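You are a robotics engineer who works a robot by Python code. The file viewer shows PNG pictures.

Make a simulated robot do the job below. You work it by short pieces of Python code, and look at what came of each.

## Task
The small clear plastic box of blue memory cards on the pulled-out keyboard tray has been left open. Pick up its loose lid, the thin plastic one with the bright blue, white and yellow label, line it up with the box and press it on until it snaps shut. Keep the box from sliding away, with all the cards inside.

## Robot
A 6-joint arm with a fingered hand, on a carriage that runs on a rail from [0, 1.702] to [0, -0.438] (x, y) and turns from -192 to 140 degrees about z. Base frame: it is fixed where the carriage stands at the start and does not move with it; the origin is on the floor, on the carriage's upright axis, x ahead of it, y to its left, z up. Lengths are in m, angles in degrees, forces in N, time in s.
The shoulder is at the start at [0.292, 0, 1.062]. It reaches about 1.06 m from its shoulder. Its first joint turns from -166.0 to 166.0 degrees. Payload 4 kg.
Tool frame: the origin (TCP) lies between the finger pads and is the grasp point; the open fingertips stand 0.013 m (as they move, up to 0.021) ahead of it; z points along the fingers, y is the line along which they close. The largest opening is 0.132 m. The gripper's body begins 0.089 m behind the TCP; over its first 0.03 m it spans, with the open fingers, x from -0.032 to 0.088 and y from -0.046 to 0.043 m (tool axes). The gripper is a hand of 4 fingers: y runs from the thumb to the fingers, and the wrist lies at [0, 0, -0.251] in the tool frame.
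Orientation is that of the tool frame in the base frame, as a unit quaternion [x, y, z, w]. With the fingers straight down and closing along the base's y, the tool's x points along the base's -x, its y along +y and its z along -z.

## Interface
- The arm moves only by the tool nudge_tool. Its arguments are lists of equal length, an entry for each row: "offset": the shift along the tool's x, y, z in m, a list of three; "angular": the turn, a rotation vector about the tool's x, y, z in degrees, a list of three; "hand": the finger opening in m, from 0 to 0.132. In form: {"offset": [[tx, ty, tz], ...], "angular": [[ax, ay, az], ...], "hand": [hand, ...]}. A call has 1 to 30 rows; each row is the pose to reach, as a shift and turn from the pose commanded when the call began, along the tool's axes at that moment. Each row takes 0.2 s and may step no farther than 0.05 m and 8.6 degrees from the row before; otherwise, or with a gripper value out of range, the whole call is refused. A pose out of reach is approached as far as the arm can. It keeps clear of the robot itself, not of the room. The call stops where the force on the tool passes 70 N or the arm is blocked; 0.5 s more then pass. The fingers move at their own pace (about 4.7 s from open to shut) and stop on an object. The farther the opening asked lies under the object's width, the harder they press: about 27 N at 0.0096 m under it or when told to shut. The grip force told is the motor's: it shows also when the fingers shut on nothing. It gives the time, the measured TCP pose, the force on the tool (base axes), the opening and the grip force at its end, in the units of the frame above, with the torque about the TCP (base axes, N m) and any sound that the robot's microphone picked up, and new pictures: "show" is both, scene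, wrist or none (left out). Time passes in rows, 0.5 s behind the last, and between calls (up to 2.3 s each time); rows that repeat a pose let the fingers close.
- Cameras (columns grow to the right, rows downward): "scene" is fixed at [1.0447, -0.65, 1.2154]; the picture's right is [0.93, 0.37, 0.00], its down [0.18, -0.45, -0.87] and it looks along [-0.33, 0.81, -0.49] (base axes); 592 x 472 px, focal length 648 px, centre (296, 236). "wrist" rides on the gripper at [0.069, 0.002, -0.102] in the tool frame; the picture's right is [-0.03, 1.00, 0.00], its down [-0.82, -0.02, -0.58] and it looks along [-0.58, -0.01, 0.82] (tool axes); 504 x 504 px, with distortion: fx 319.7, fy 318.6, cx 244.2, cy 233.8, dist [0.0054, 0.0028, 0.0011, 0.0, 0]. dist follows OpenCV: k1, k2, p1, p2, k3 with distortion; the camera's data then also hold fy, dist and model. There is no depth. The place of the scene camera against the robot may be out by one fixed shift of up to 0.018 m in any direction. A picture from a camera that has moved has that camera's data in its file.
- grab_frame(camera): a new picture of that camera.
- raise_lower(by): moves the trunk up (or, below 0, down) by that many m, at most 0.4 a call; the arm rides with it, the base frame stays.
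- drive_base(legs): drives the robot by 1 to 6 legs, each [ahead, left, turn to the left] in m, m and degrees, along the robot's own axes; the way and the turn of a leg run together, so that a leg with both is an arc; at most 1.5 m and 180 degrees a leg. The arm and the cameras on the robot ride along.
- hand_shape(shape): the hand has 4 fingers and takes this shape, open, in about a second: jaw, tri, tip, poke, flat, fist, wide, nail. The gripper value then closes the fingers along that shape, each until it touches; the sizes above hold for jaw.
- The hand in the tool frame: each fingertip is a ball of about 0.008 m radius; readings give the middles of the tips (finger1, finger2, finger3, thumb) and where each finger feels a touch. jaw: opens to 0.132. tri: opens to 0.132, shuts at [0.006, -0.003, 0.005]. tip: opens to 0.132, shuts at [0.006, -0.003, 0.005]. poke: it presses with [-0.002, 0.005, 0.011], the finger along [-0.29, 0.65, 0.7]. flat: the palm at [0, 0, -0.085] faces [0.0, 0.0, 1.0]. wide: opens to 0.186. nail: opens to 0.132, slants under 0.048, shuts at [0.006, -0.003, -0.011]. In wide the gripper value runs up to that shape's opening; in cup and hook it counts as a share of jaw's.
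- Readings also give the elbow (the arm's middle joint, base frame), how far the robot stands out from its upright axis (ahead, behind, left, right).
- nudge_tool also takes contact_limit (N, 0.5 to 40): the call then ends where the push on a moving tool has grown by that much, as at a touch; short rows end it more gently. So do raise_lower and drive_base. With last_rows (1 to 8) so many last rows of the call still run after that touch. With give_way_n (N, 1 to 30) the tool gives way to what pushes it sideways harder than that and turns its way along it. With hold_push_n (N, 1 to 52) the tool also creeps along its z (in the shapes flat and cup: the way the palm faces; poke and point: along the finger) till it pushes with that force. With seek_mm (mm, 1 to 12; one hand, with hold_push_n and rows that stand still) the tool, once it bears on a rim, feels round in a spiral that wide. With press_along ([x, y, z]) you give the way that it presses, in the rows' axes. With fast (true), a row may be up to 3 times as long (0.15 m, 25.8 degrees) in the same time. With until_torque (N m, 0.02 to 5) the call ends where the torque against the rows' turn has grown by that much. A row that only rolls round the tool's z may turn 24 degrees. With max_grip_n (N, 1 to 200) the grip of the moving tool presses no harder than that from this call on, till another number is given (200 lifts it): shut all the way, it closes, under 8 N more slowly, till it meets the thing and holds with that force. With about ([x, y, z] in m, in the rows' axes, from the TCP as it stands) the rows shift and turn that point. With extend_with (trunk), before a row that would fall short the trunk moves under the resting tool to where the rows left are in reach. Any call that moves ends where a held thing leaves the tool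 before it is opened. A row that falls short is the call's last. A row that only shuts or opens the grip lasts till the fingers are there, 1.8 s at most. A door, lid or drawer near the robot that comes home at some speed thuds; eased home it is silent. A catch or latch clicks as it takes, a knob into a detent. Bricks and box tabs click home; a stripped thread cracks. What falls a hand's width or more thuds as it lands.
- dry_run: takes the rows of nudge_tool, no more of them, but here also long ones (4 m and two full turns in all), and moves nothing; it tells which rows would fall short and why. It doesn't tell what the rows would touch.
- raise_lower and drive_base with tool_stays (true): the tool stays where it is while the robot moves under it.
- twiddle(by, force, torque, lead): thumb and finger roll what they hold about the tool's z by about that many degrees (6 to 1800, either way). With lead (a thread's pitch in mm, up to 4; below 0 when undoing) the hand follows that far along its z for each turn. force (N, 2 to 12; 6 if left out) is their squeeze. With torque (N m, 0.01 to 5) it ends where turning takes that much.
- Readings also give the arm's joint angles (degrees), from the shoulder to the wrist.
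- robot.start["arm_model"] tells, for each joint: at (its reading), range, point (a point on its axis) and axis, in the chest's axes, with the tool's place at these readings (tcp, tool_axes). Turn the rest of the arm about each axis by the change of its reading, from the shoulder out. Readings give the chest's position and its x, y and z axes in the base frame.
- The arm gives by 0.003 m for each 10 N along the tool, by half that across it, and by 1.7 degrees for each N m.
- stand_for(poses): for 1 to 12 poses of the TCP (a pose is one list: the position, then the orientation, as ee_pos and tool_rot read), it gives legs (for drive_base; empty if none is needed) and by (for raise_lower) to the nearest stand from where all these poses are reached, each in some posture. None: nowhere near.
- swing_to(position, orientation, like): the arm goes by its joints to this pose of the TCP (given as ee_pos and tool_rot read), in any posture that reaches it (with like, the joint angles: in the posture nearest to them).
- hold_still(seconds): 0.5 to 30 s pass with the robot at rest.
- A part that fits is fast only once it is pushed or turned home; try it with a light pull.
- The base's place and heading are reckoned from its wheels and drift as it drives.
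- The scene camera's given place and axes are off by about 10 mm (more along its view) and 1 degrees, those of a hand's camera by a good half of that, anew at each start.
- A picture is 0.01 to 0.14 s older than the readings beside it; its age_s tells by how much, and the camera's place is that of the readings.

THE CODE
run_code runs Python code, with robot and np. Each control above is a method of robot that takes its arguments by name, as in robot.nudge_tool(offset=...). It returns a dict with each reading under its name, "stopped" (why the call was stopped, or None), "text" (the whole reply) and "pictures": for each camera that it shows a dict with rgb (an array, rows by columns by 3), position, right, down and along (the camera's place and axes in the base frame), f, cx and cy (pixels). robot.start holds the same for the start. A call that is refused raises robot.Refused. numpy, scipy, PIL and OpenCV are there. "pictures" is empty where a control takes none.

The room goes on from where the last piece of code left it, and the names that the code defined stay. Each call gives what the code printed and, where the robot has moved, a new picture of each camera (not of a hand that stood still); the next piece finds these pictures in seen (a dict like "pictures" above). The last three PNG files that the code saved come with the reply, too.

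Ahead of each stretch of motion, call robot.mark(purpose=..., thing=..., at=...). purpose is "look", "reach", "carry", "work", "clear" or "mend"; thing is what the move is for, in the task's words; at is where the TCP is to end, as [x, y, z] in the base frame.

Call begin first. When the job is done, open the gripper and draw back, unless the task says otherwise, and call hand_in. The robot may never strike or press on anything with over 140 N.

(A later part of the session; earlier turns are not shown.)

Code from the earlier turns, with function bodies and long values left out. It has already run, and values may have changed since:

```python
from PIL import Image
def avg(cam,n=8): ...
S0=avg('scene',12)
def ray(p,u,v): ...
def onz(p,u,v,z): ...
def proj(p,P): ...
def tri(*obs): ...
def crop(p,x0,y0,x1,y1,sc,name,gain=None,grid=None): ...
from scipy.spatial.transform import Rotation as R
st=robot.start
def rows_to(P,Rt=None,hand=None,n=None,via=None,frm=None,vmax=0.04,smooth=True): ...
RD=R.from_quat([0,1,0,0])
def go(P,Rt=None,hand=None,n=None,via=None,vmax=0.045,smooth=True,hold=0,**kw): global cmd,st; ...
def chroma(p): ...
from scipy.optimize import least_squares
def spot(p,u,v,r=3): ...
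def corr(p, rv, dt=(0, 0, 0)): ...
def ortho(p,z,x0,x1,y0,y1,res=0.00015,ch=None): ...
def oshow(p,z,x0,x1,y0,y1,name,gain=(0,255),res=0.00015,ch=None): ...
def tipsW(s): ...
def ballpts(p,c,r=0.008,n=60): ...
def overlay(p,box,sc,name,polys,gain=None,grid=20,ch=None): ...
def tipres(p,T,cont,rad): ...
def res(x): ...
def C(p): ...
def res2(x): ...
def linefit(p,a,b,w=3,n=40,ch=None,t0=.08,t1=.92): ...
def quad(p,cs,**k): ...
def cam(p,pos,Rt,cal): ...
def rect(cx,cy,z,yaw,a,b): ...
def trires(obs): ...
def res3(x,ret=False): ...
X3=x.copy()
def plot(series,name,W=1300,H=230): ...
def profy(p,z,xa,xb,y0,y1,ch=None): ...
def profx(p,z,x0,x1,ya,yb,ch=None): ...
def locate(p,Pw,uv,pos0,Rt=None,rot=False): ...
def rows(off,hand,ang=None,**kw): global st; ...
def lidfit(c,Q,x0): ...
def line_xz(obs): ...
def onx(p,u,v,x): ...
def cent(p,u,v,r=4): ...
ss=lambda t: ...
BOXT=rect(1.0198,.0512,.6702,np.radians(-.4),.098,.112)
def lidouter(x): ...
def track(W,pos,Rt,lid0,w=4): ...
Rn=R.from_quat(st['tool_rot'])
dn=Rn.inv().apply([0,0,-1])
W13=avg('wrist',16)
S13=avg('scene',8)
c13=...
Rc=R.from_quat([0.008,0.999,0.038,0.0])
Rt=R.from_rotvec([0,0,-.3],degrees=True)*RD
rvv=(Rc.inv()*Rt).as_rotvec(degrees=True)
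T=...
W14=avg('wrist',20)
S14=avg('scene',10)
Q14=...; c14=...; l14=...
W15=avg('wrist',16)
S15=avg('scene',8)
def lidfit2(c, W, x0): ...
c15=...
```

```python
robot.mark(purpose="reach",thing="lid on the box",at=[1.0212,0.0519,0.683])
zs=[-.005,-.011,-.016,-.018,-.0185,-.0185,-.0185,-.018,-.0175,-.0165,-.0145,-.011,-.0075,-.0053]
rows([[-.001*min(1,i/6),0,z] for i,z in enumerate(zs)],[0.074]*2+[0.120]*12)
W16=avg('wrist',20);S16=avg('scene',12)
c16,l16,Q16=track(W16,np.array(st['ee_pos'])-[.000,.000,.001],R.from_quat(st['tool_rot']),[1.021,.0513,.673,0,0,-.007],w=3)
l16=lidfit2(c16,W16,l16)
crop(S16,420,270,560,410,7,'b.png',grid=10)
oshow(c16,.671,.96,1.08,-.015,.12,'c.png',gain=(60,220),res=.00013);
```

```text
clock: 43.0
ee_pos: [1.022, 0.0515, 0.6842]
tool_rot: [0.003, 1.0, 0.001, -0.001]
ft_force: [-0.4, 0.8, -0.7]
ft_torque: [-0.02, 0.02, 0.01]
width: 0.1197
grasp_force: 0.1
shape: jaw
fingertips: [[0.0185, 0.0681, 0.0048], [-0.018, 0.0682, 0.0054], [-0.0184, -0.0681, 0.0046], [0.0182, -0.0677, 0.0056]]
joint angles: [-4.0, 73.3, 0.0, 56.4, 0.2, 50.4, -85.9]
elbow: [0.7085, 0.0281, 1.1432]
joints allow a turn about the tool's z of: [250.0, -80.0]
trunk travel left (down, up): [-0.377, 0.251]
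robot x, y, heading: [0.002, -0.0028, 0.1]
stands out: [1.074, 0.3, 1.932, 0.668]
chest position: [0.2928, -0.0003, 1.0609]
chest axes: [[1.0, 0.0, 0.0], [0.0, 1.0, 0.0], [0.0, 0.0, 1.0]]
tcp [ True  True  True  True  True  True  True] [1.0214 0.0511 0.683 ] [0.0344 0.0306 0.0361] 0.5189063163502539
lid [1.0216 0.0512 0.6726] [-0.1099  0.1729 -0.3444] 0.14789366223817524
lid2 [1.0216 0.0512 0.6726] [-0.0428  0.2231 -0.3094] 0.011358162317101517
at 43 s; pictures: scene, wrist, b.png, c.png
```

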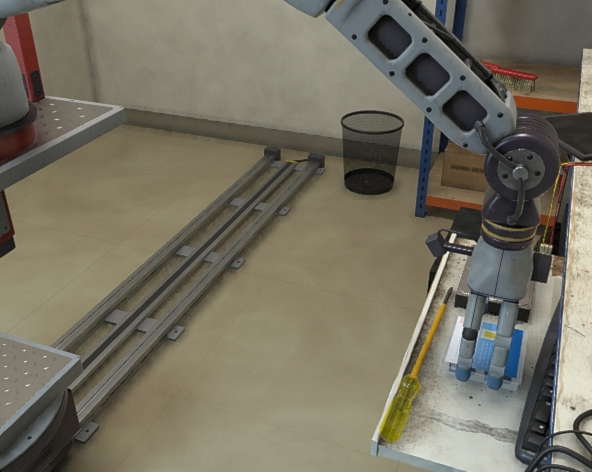

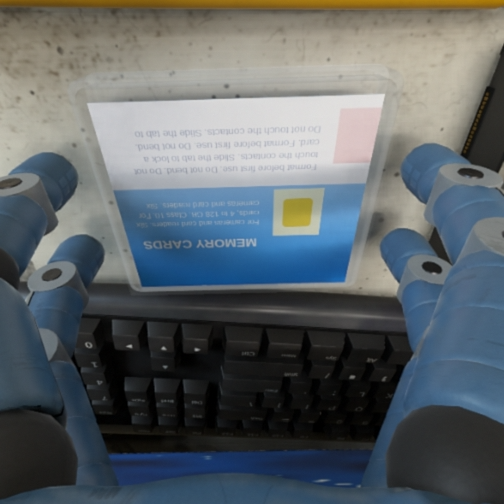

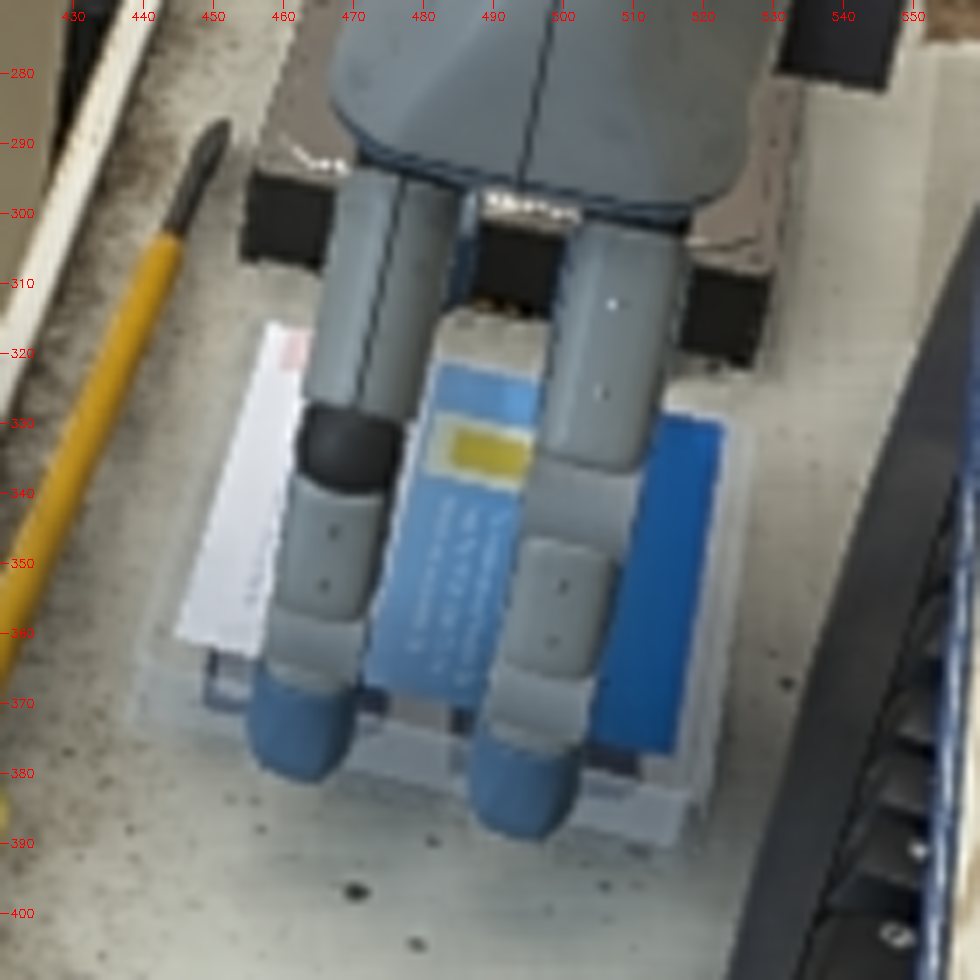

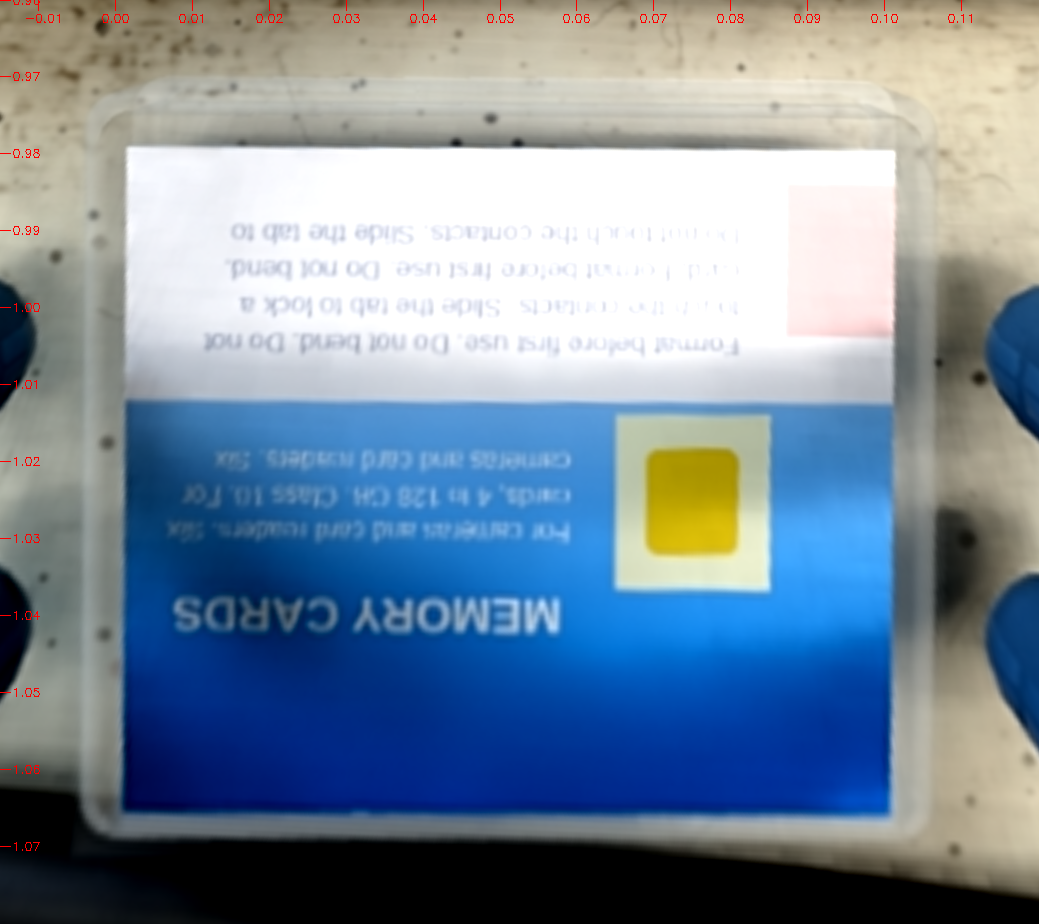

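```python
robot.mark(purpose="work",thing="lid on the box",at=[1.0215,0.0515,0.686])
zs=[.001,.0017,.0017,.0017,.0017,.0017,.0017,.0007,-.001,-.0023]
rows([[0,0,z] for z in zs],0.104,max_grip_n=5)
W17=avg('wrist',20);S17=avg('scene',12)
c17,l17,Q17=track(W17,np.array(st['ee_pos'])-[.000,.000,.001],R.from_quat(st['tool_rot']),[1.0216,.051,.6755,0,0,-.007],w=5)
l17=lidfit2(c17,W17,l17)
a=crop(S16,430,345,530,400,10,'b.png',grid=10,gain=(60,200));b=crop(S17,430,345,530,400,10,'b.png',grid=10,gain=(60,200));Image.fromarray(np.vstack([a,b])).save('b.png')
oshow(c17,l17[2]-.0016,.96,1.08,-.015,.12,'c.png',gain=(60,220),res=.00013);
```

```text
clock: 46.1
ee_pos: [1.0226, 0.0512, 0.6883]
tool_rot: [0.003, 1.0, 0.001, 0.0]
ft_force: [0.3, 0.1, 4.1]
ft_torque: [0.0, -0.03, 0.05]
width: 0.0963
grasp_force: 1.1
shape: jaw
fingertips: [[0.0182, 0.0529, 0.0064], [-0.018, 0.0526, 0.0066], [-0.0184, -0.0528, 0.006], [0.0179, -0.0562, 0.0058]]
touch: [[0.0179, 0.0536, 0.0129], [-0.0194, 0.0534, 0.0143], [-0.0182, -0.0535, 0.0128], [0.0185, -0.0562, 0.0127]]
joint angles: [-4.0, 72.9, 0.0, 56.6, 0.2, 50.5, -85.9]
elbow: [0.7081, 0.0296, 1.1488]
joints allow a turn about the tool's z of: [250.0, -80.0]
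trunk travel left (down, up): [-0.377, 0.251]
robot x, y, heading: [0.002, -0.0028, 0.1]
stands out: [1.074, 0.3, 1.932, 0.668]
chest position: [0.2926, -0.0003, 1.061]
chest axes: [[1.0, 0.0, 0.0002], [0.0, 1.0, 0.0], [-0.0002, 0.0, 1.0]]
tcp [ True  True  True  True  True  True False] [1.0221 0.0513 0.6878] [ 0.0347 -0.1022 -0.0044] 0.3578843215415759
lid [1.0218 0.0524 0.6732] [-3.8233 -0.8305 -0.8267] 2.2849711873017213
lid2 [1.0217 0.0525 0.6734] [-5.2489 -0.8834 -1.4403] 0.5117442241301475
at 46 s; pictures: scene, wrist, b.png, c.png
```

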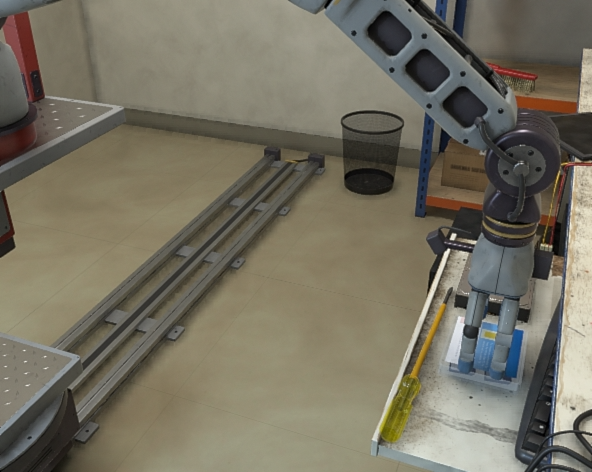

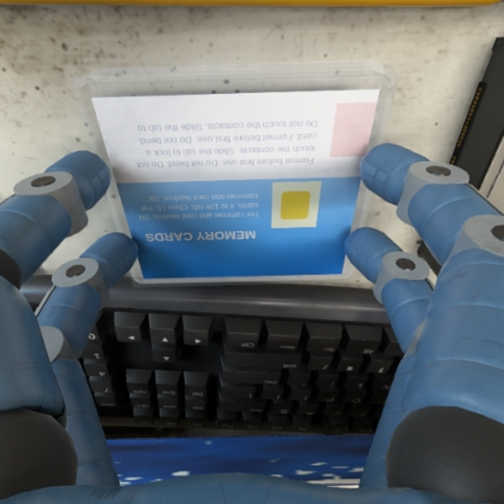

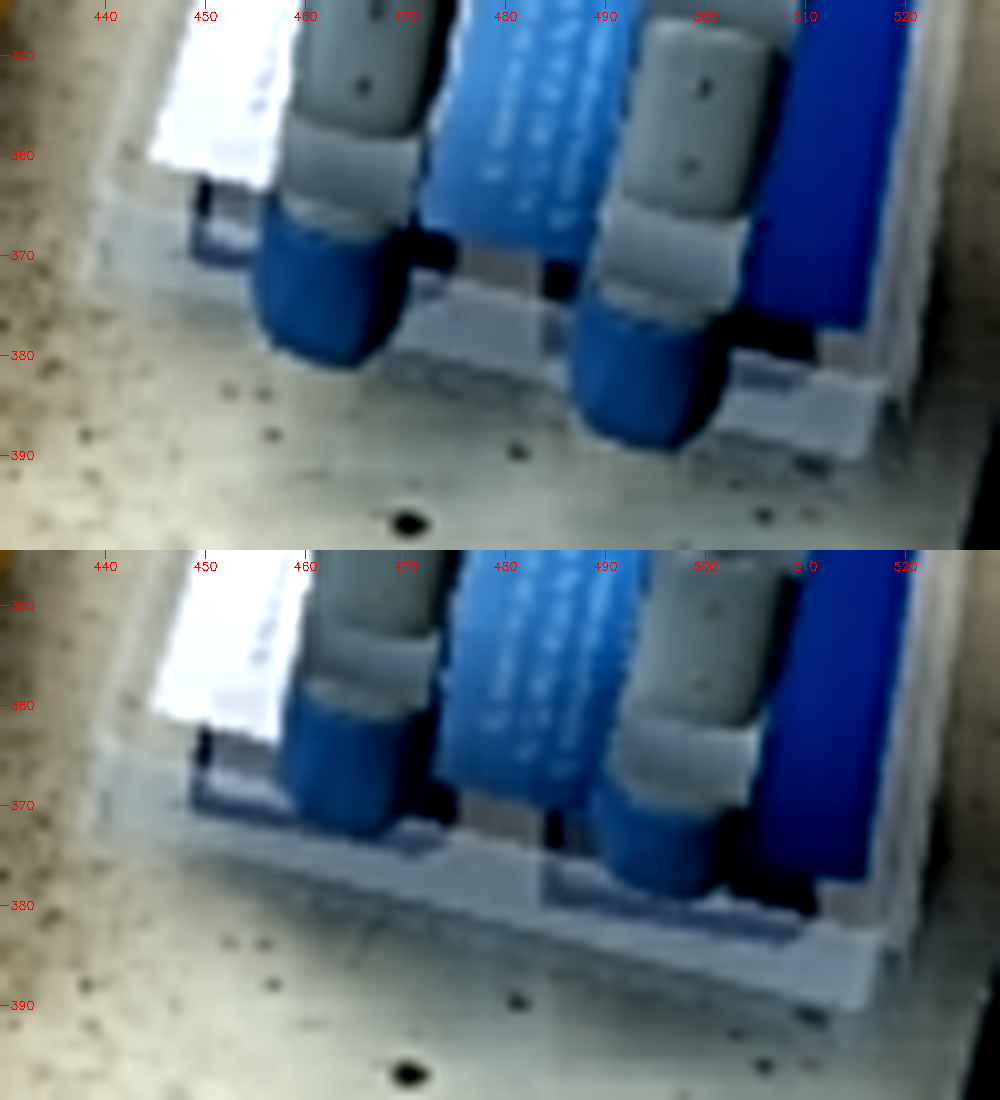

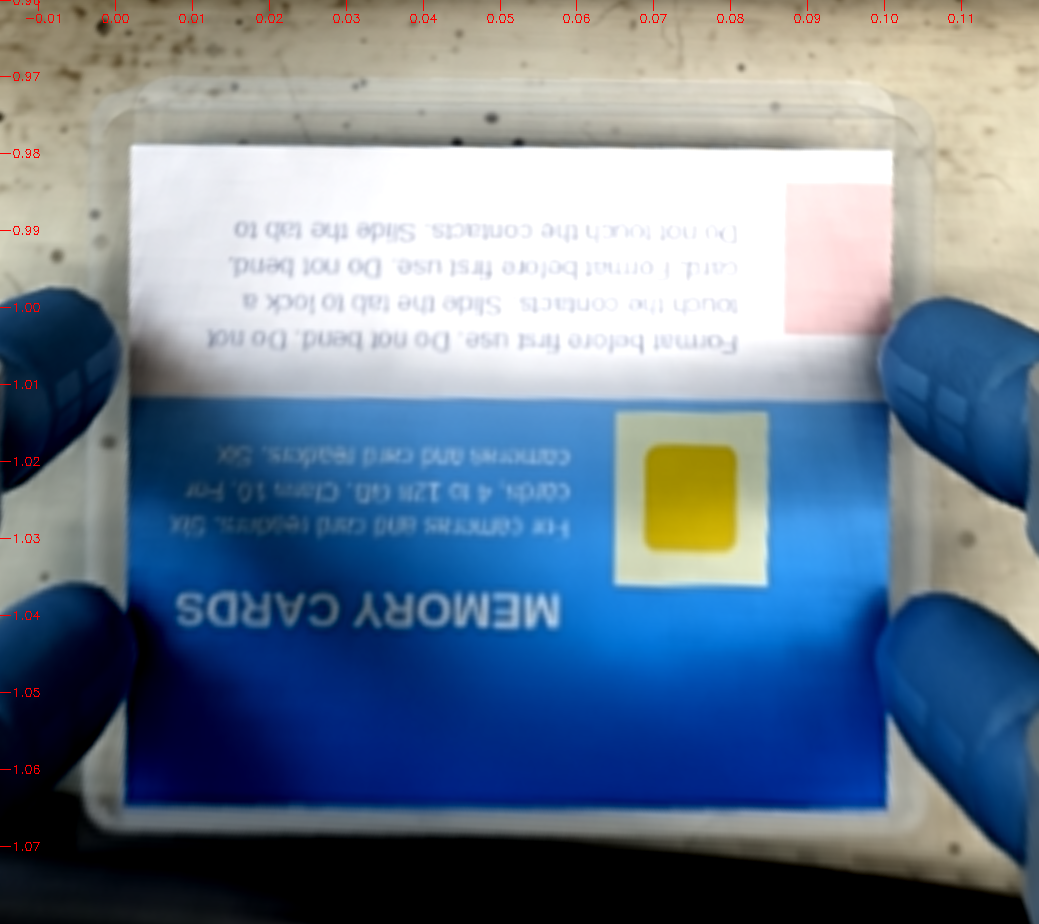

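```python
robot.mark(purpose="clear",thing="closed box",at=[0.965,0.052,0.80])
cmd=[np.array([1.0222,0.0513,0.6872]),R.from_quat(st['tool_rot'])]
r=rows_to([0.965,0.052,0.80],cmd[1],0.132,n=11,via=[[1.0222,0.0513,0.77]],frm=cmd)
r['hand'][:2]=[0.104,0.104]
st=robot.nudge_tool(**r);print(st['text'])
W18=avg('wrist',24);S18=avg('scene',12)
c18,l18,Q18=track(W18,np.array(st['ee_pos'])-[.000,.000,.001],R.from_quat(st['tool_rot']),l16,w=1.5)
l18=lidfit2(c18,W18,l16)
crop(S18,420,225,560,410,6,'b.png',grid=10)
crop(W18,140,100,340,270,6,'a.png',grid=20)
d=np.abs(S18['f32']-S0['f32']).mean(2);Image.fromarray(np.clip(d[200:,350:]*5,0,255).astype(np.uint8)).resize((726,816)).save('c.png')
```

```text
clock: 48.6
ee_pos: [0.9647, 0.0517, 0.7996]
tool_rot: [0.003, 1.0, 0.001, 0.0]
ft_force: [-0.3, -0.3, 0.1]
ft_torque: [0.01, 0.01, 0.01]
width: 0.1314
grasp_force: 0.1
shape: jaw
fingertips: [[0.0176, 0.0749, 0.0043], [-0.0177, 0.0734, 0.0052], [-0.0184, -0.0739, 0.0045], [0.0173, -0.0739, 0.0047]]
joint angles: [-4.3, 54.8, 0.0, 77.5, 0.2, 47.7, -85.5]
elbow: [0.6613, 0.0288, 1.2734]
joints allow a turn about the tool's z of: [250.0, -80.0]
trunk travel left (down, up): [-0.377, 0.251]
robot x, y, heading: [0.002, -0.0028, 0.1]
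stands out: [1.017, 0.3, 1.932, 0.668]
chest position: [0.2928, -0.0003, 1.061]
chest axes: [[1.0, 0.0, 0.0], [0.0, 1.0, 0.0], [0.0, 0.0, 1.0]]
tcp [ True  True  True  True  True  True  True] [0.964  0.0522 0.7977] [0.0321 0.0708 0.0491] 0.10416075489450805
lid [1.0216 0.0513 0.6725] [-0.4563  0.4391 -0.4897] 0.12065138963123445
lid2 [1.0216 0.0512 0.6726] [-0.6112  0.3674 -0.5468] 0.05962179816870483
at 49 s; pictures: scene, wrist, b.png, a.png, c.png
```

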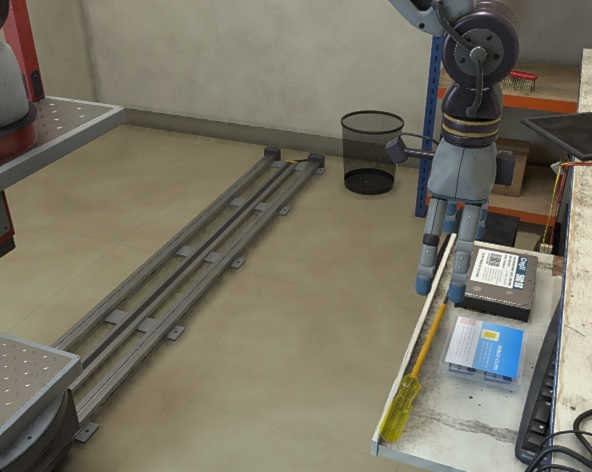

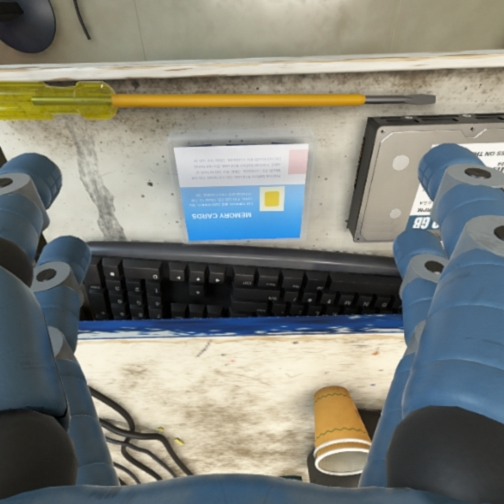

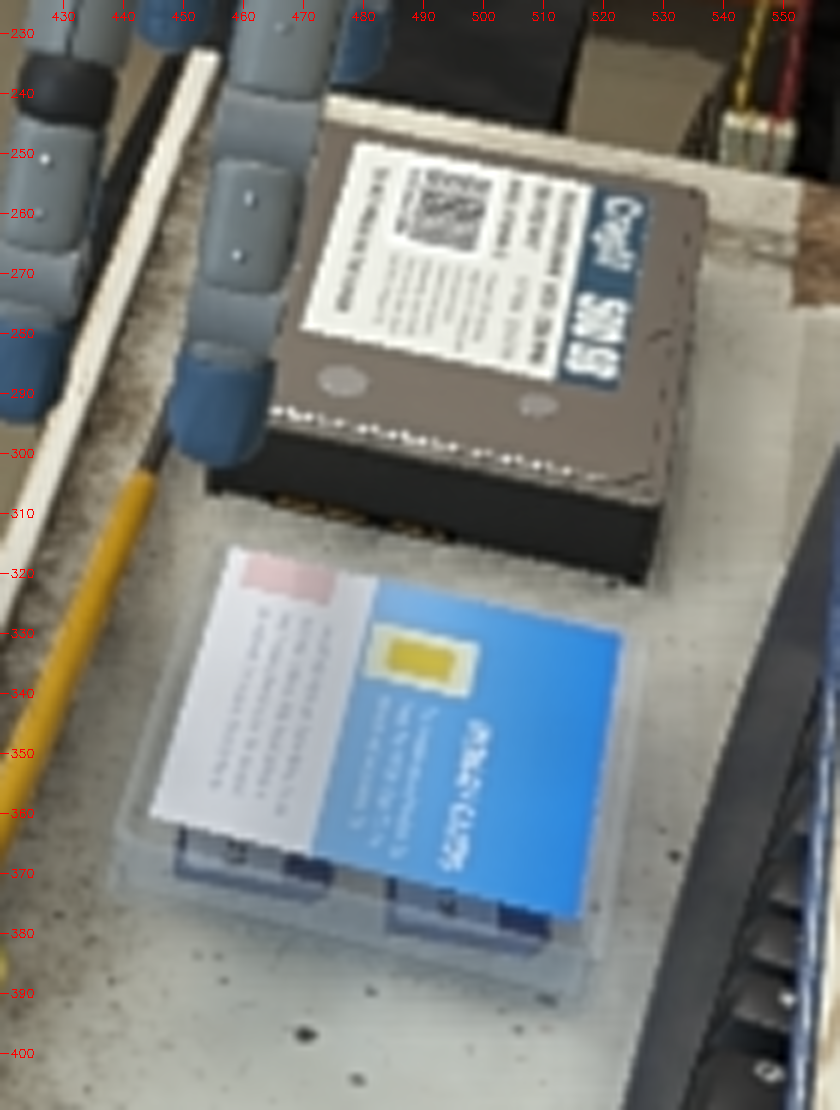

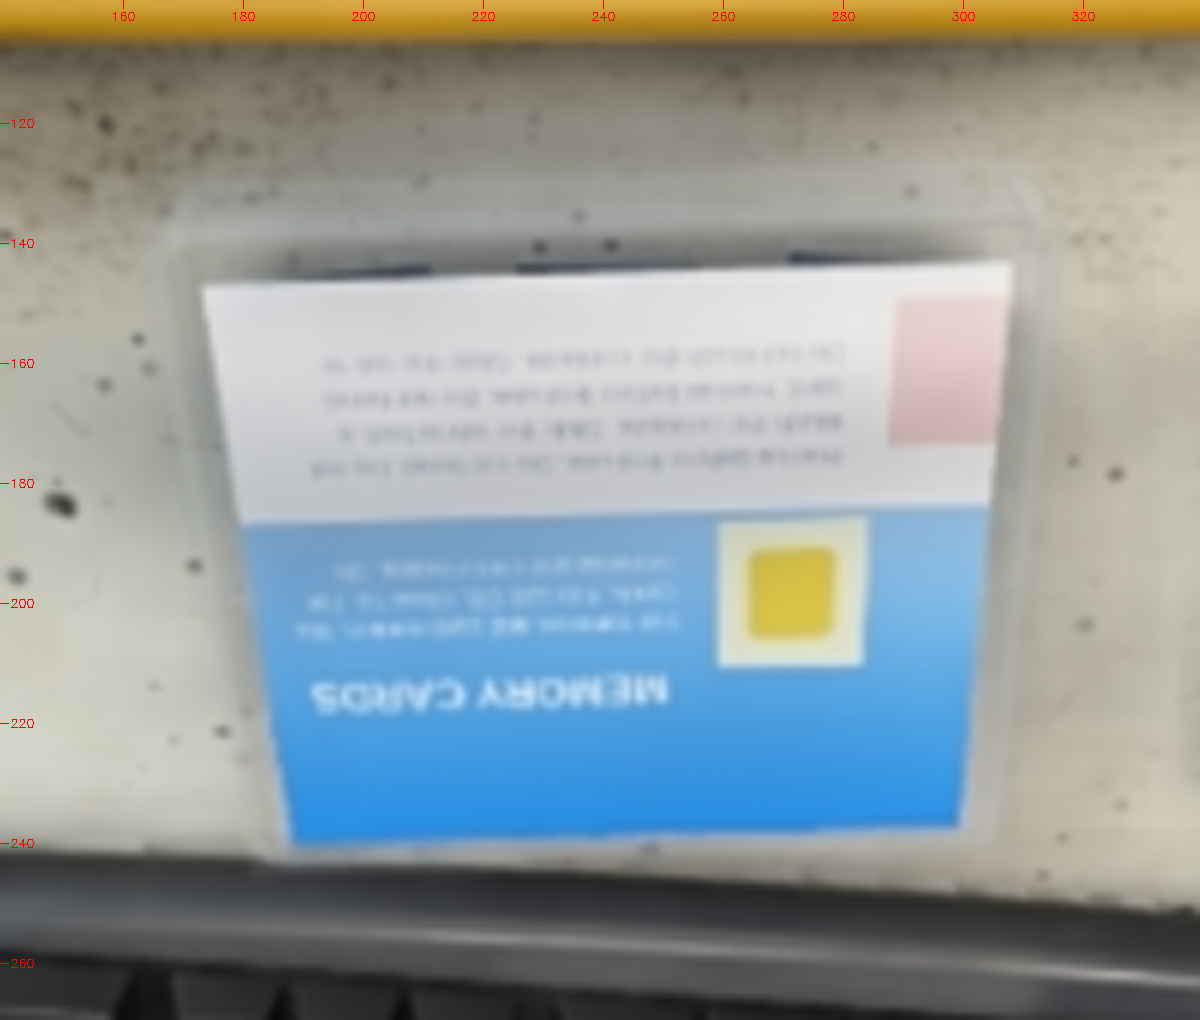

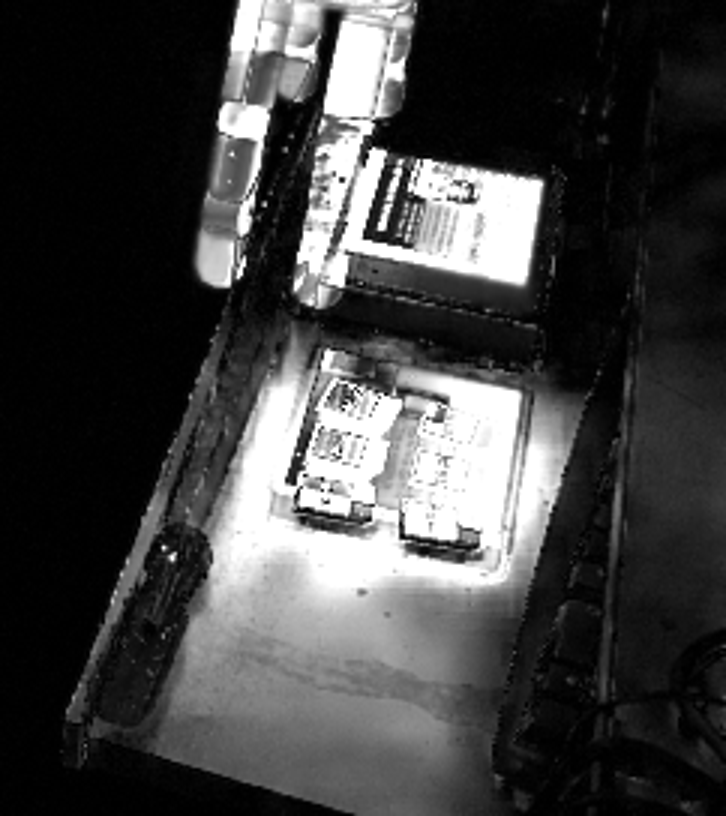

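Request:
hand_in()

```text
Handed in.
```

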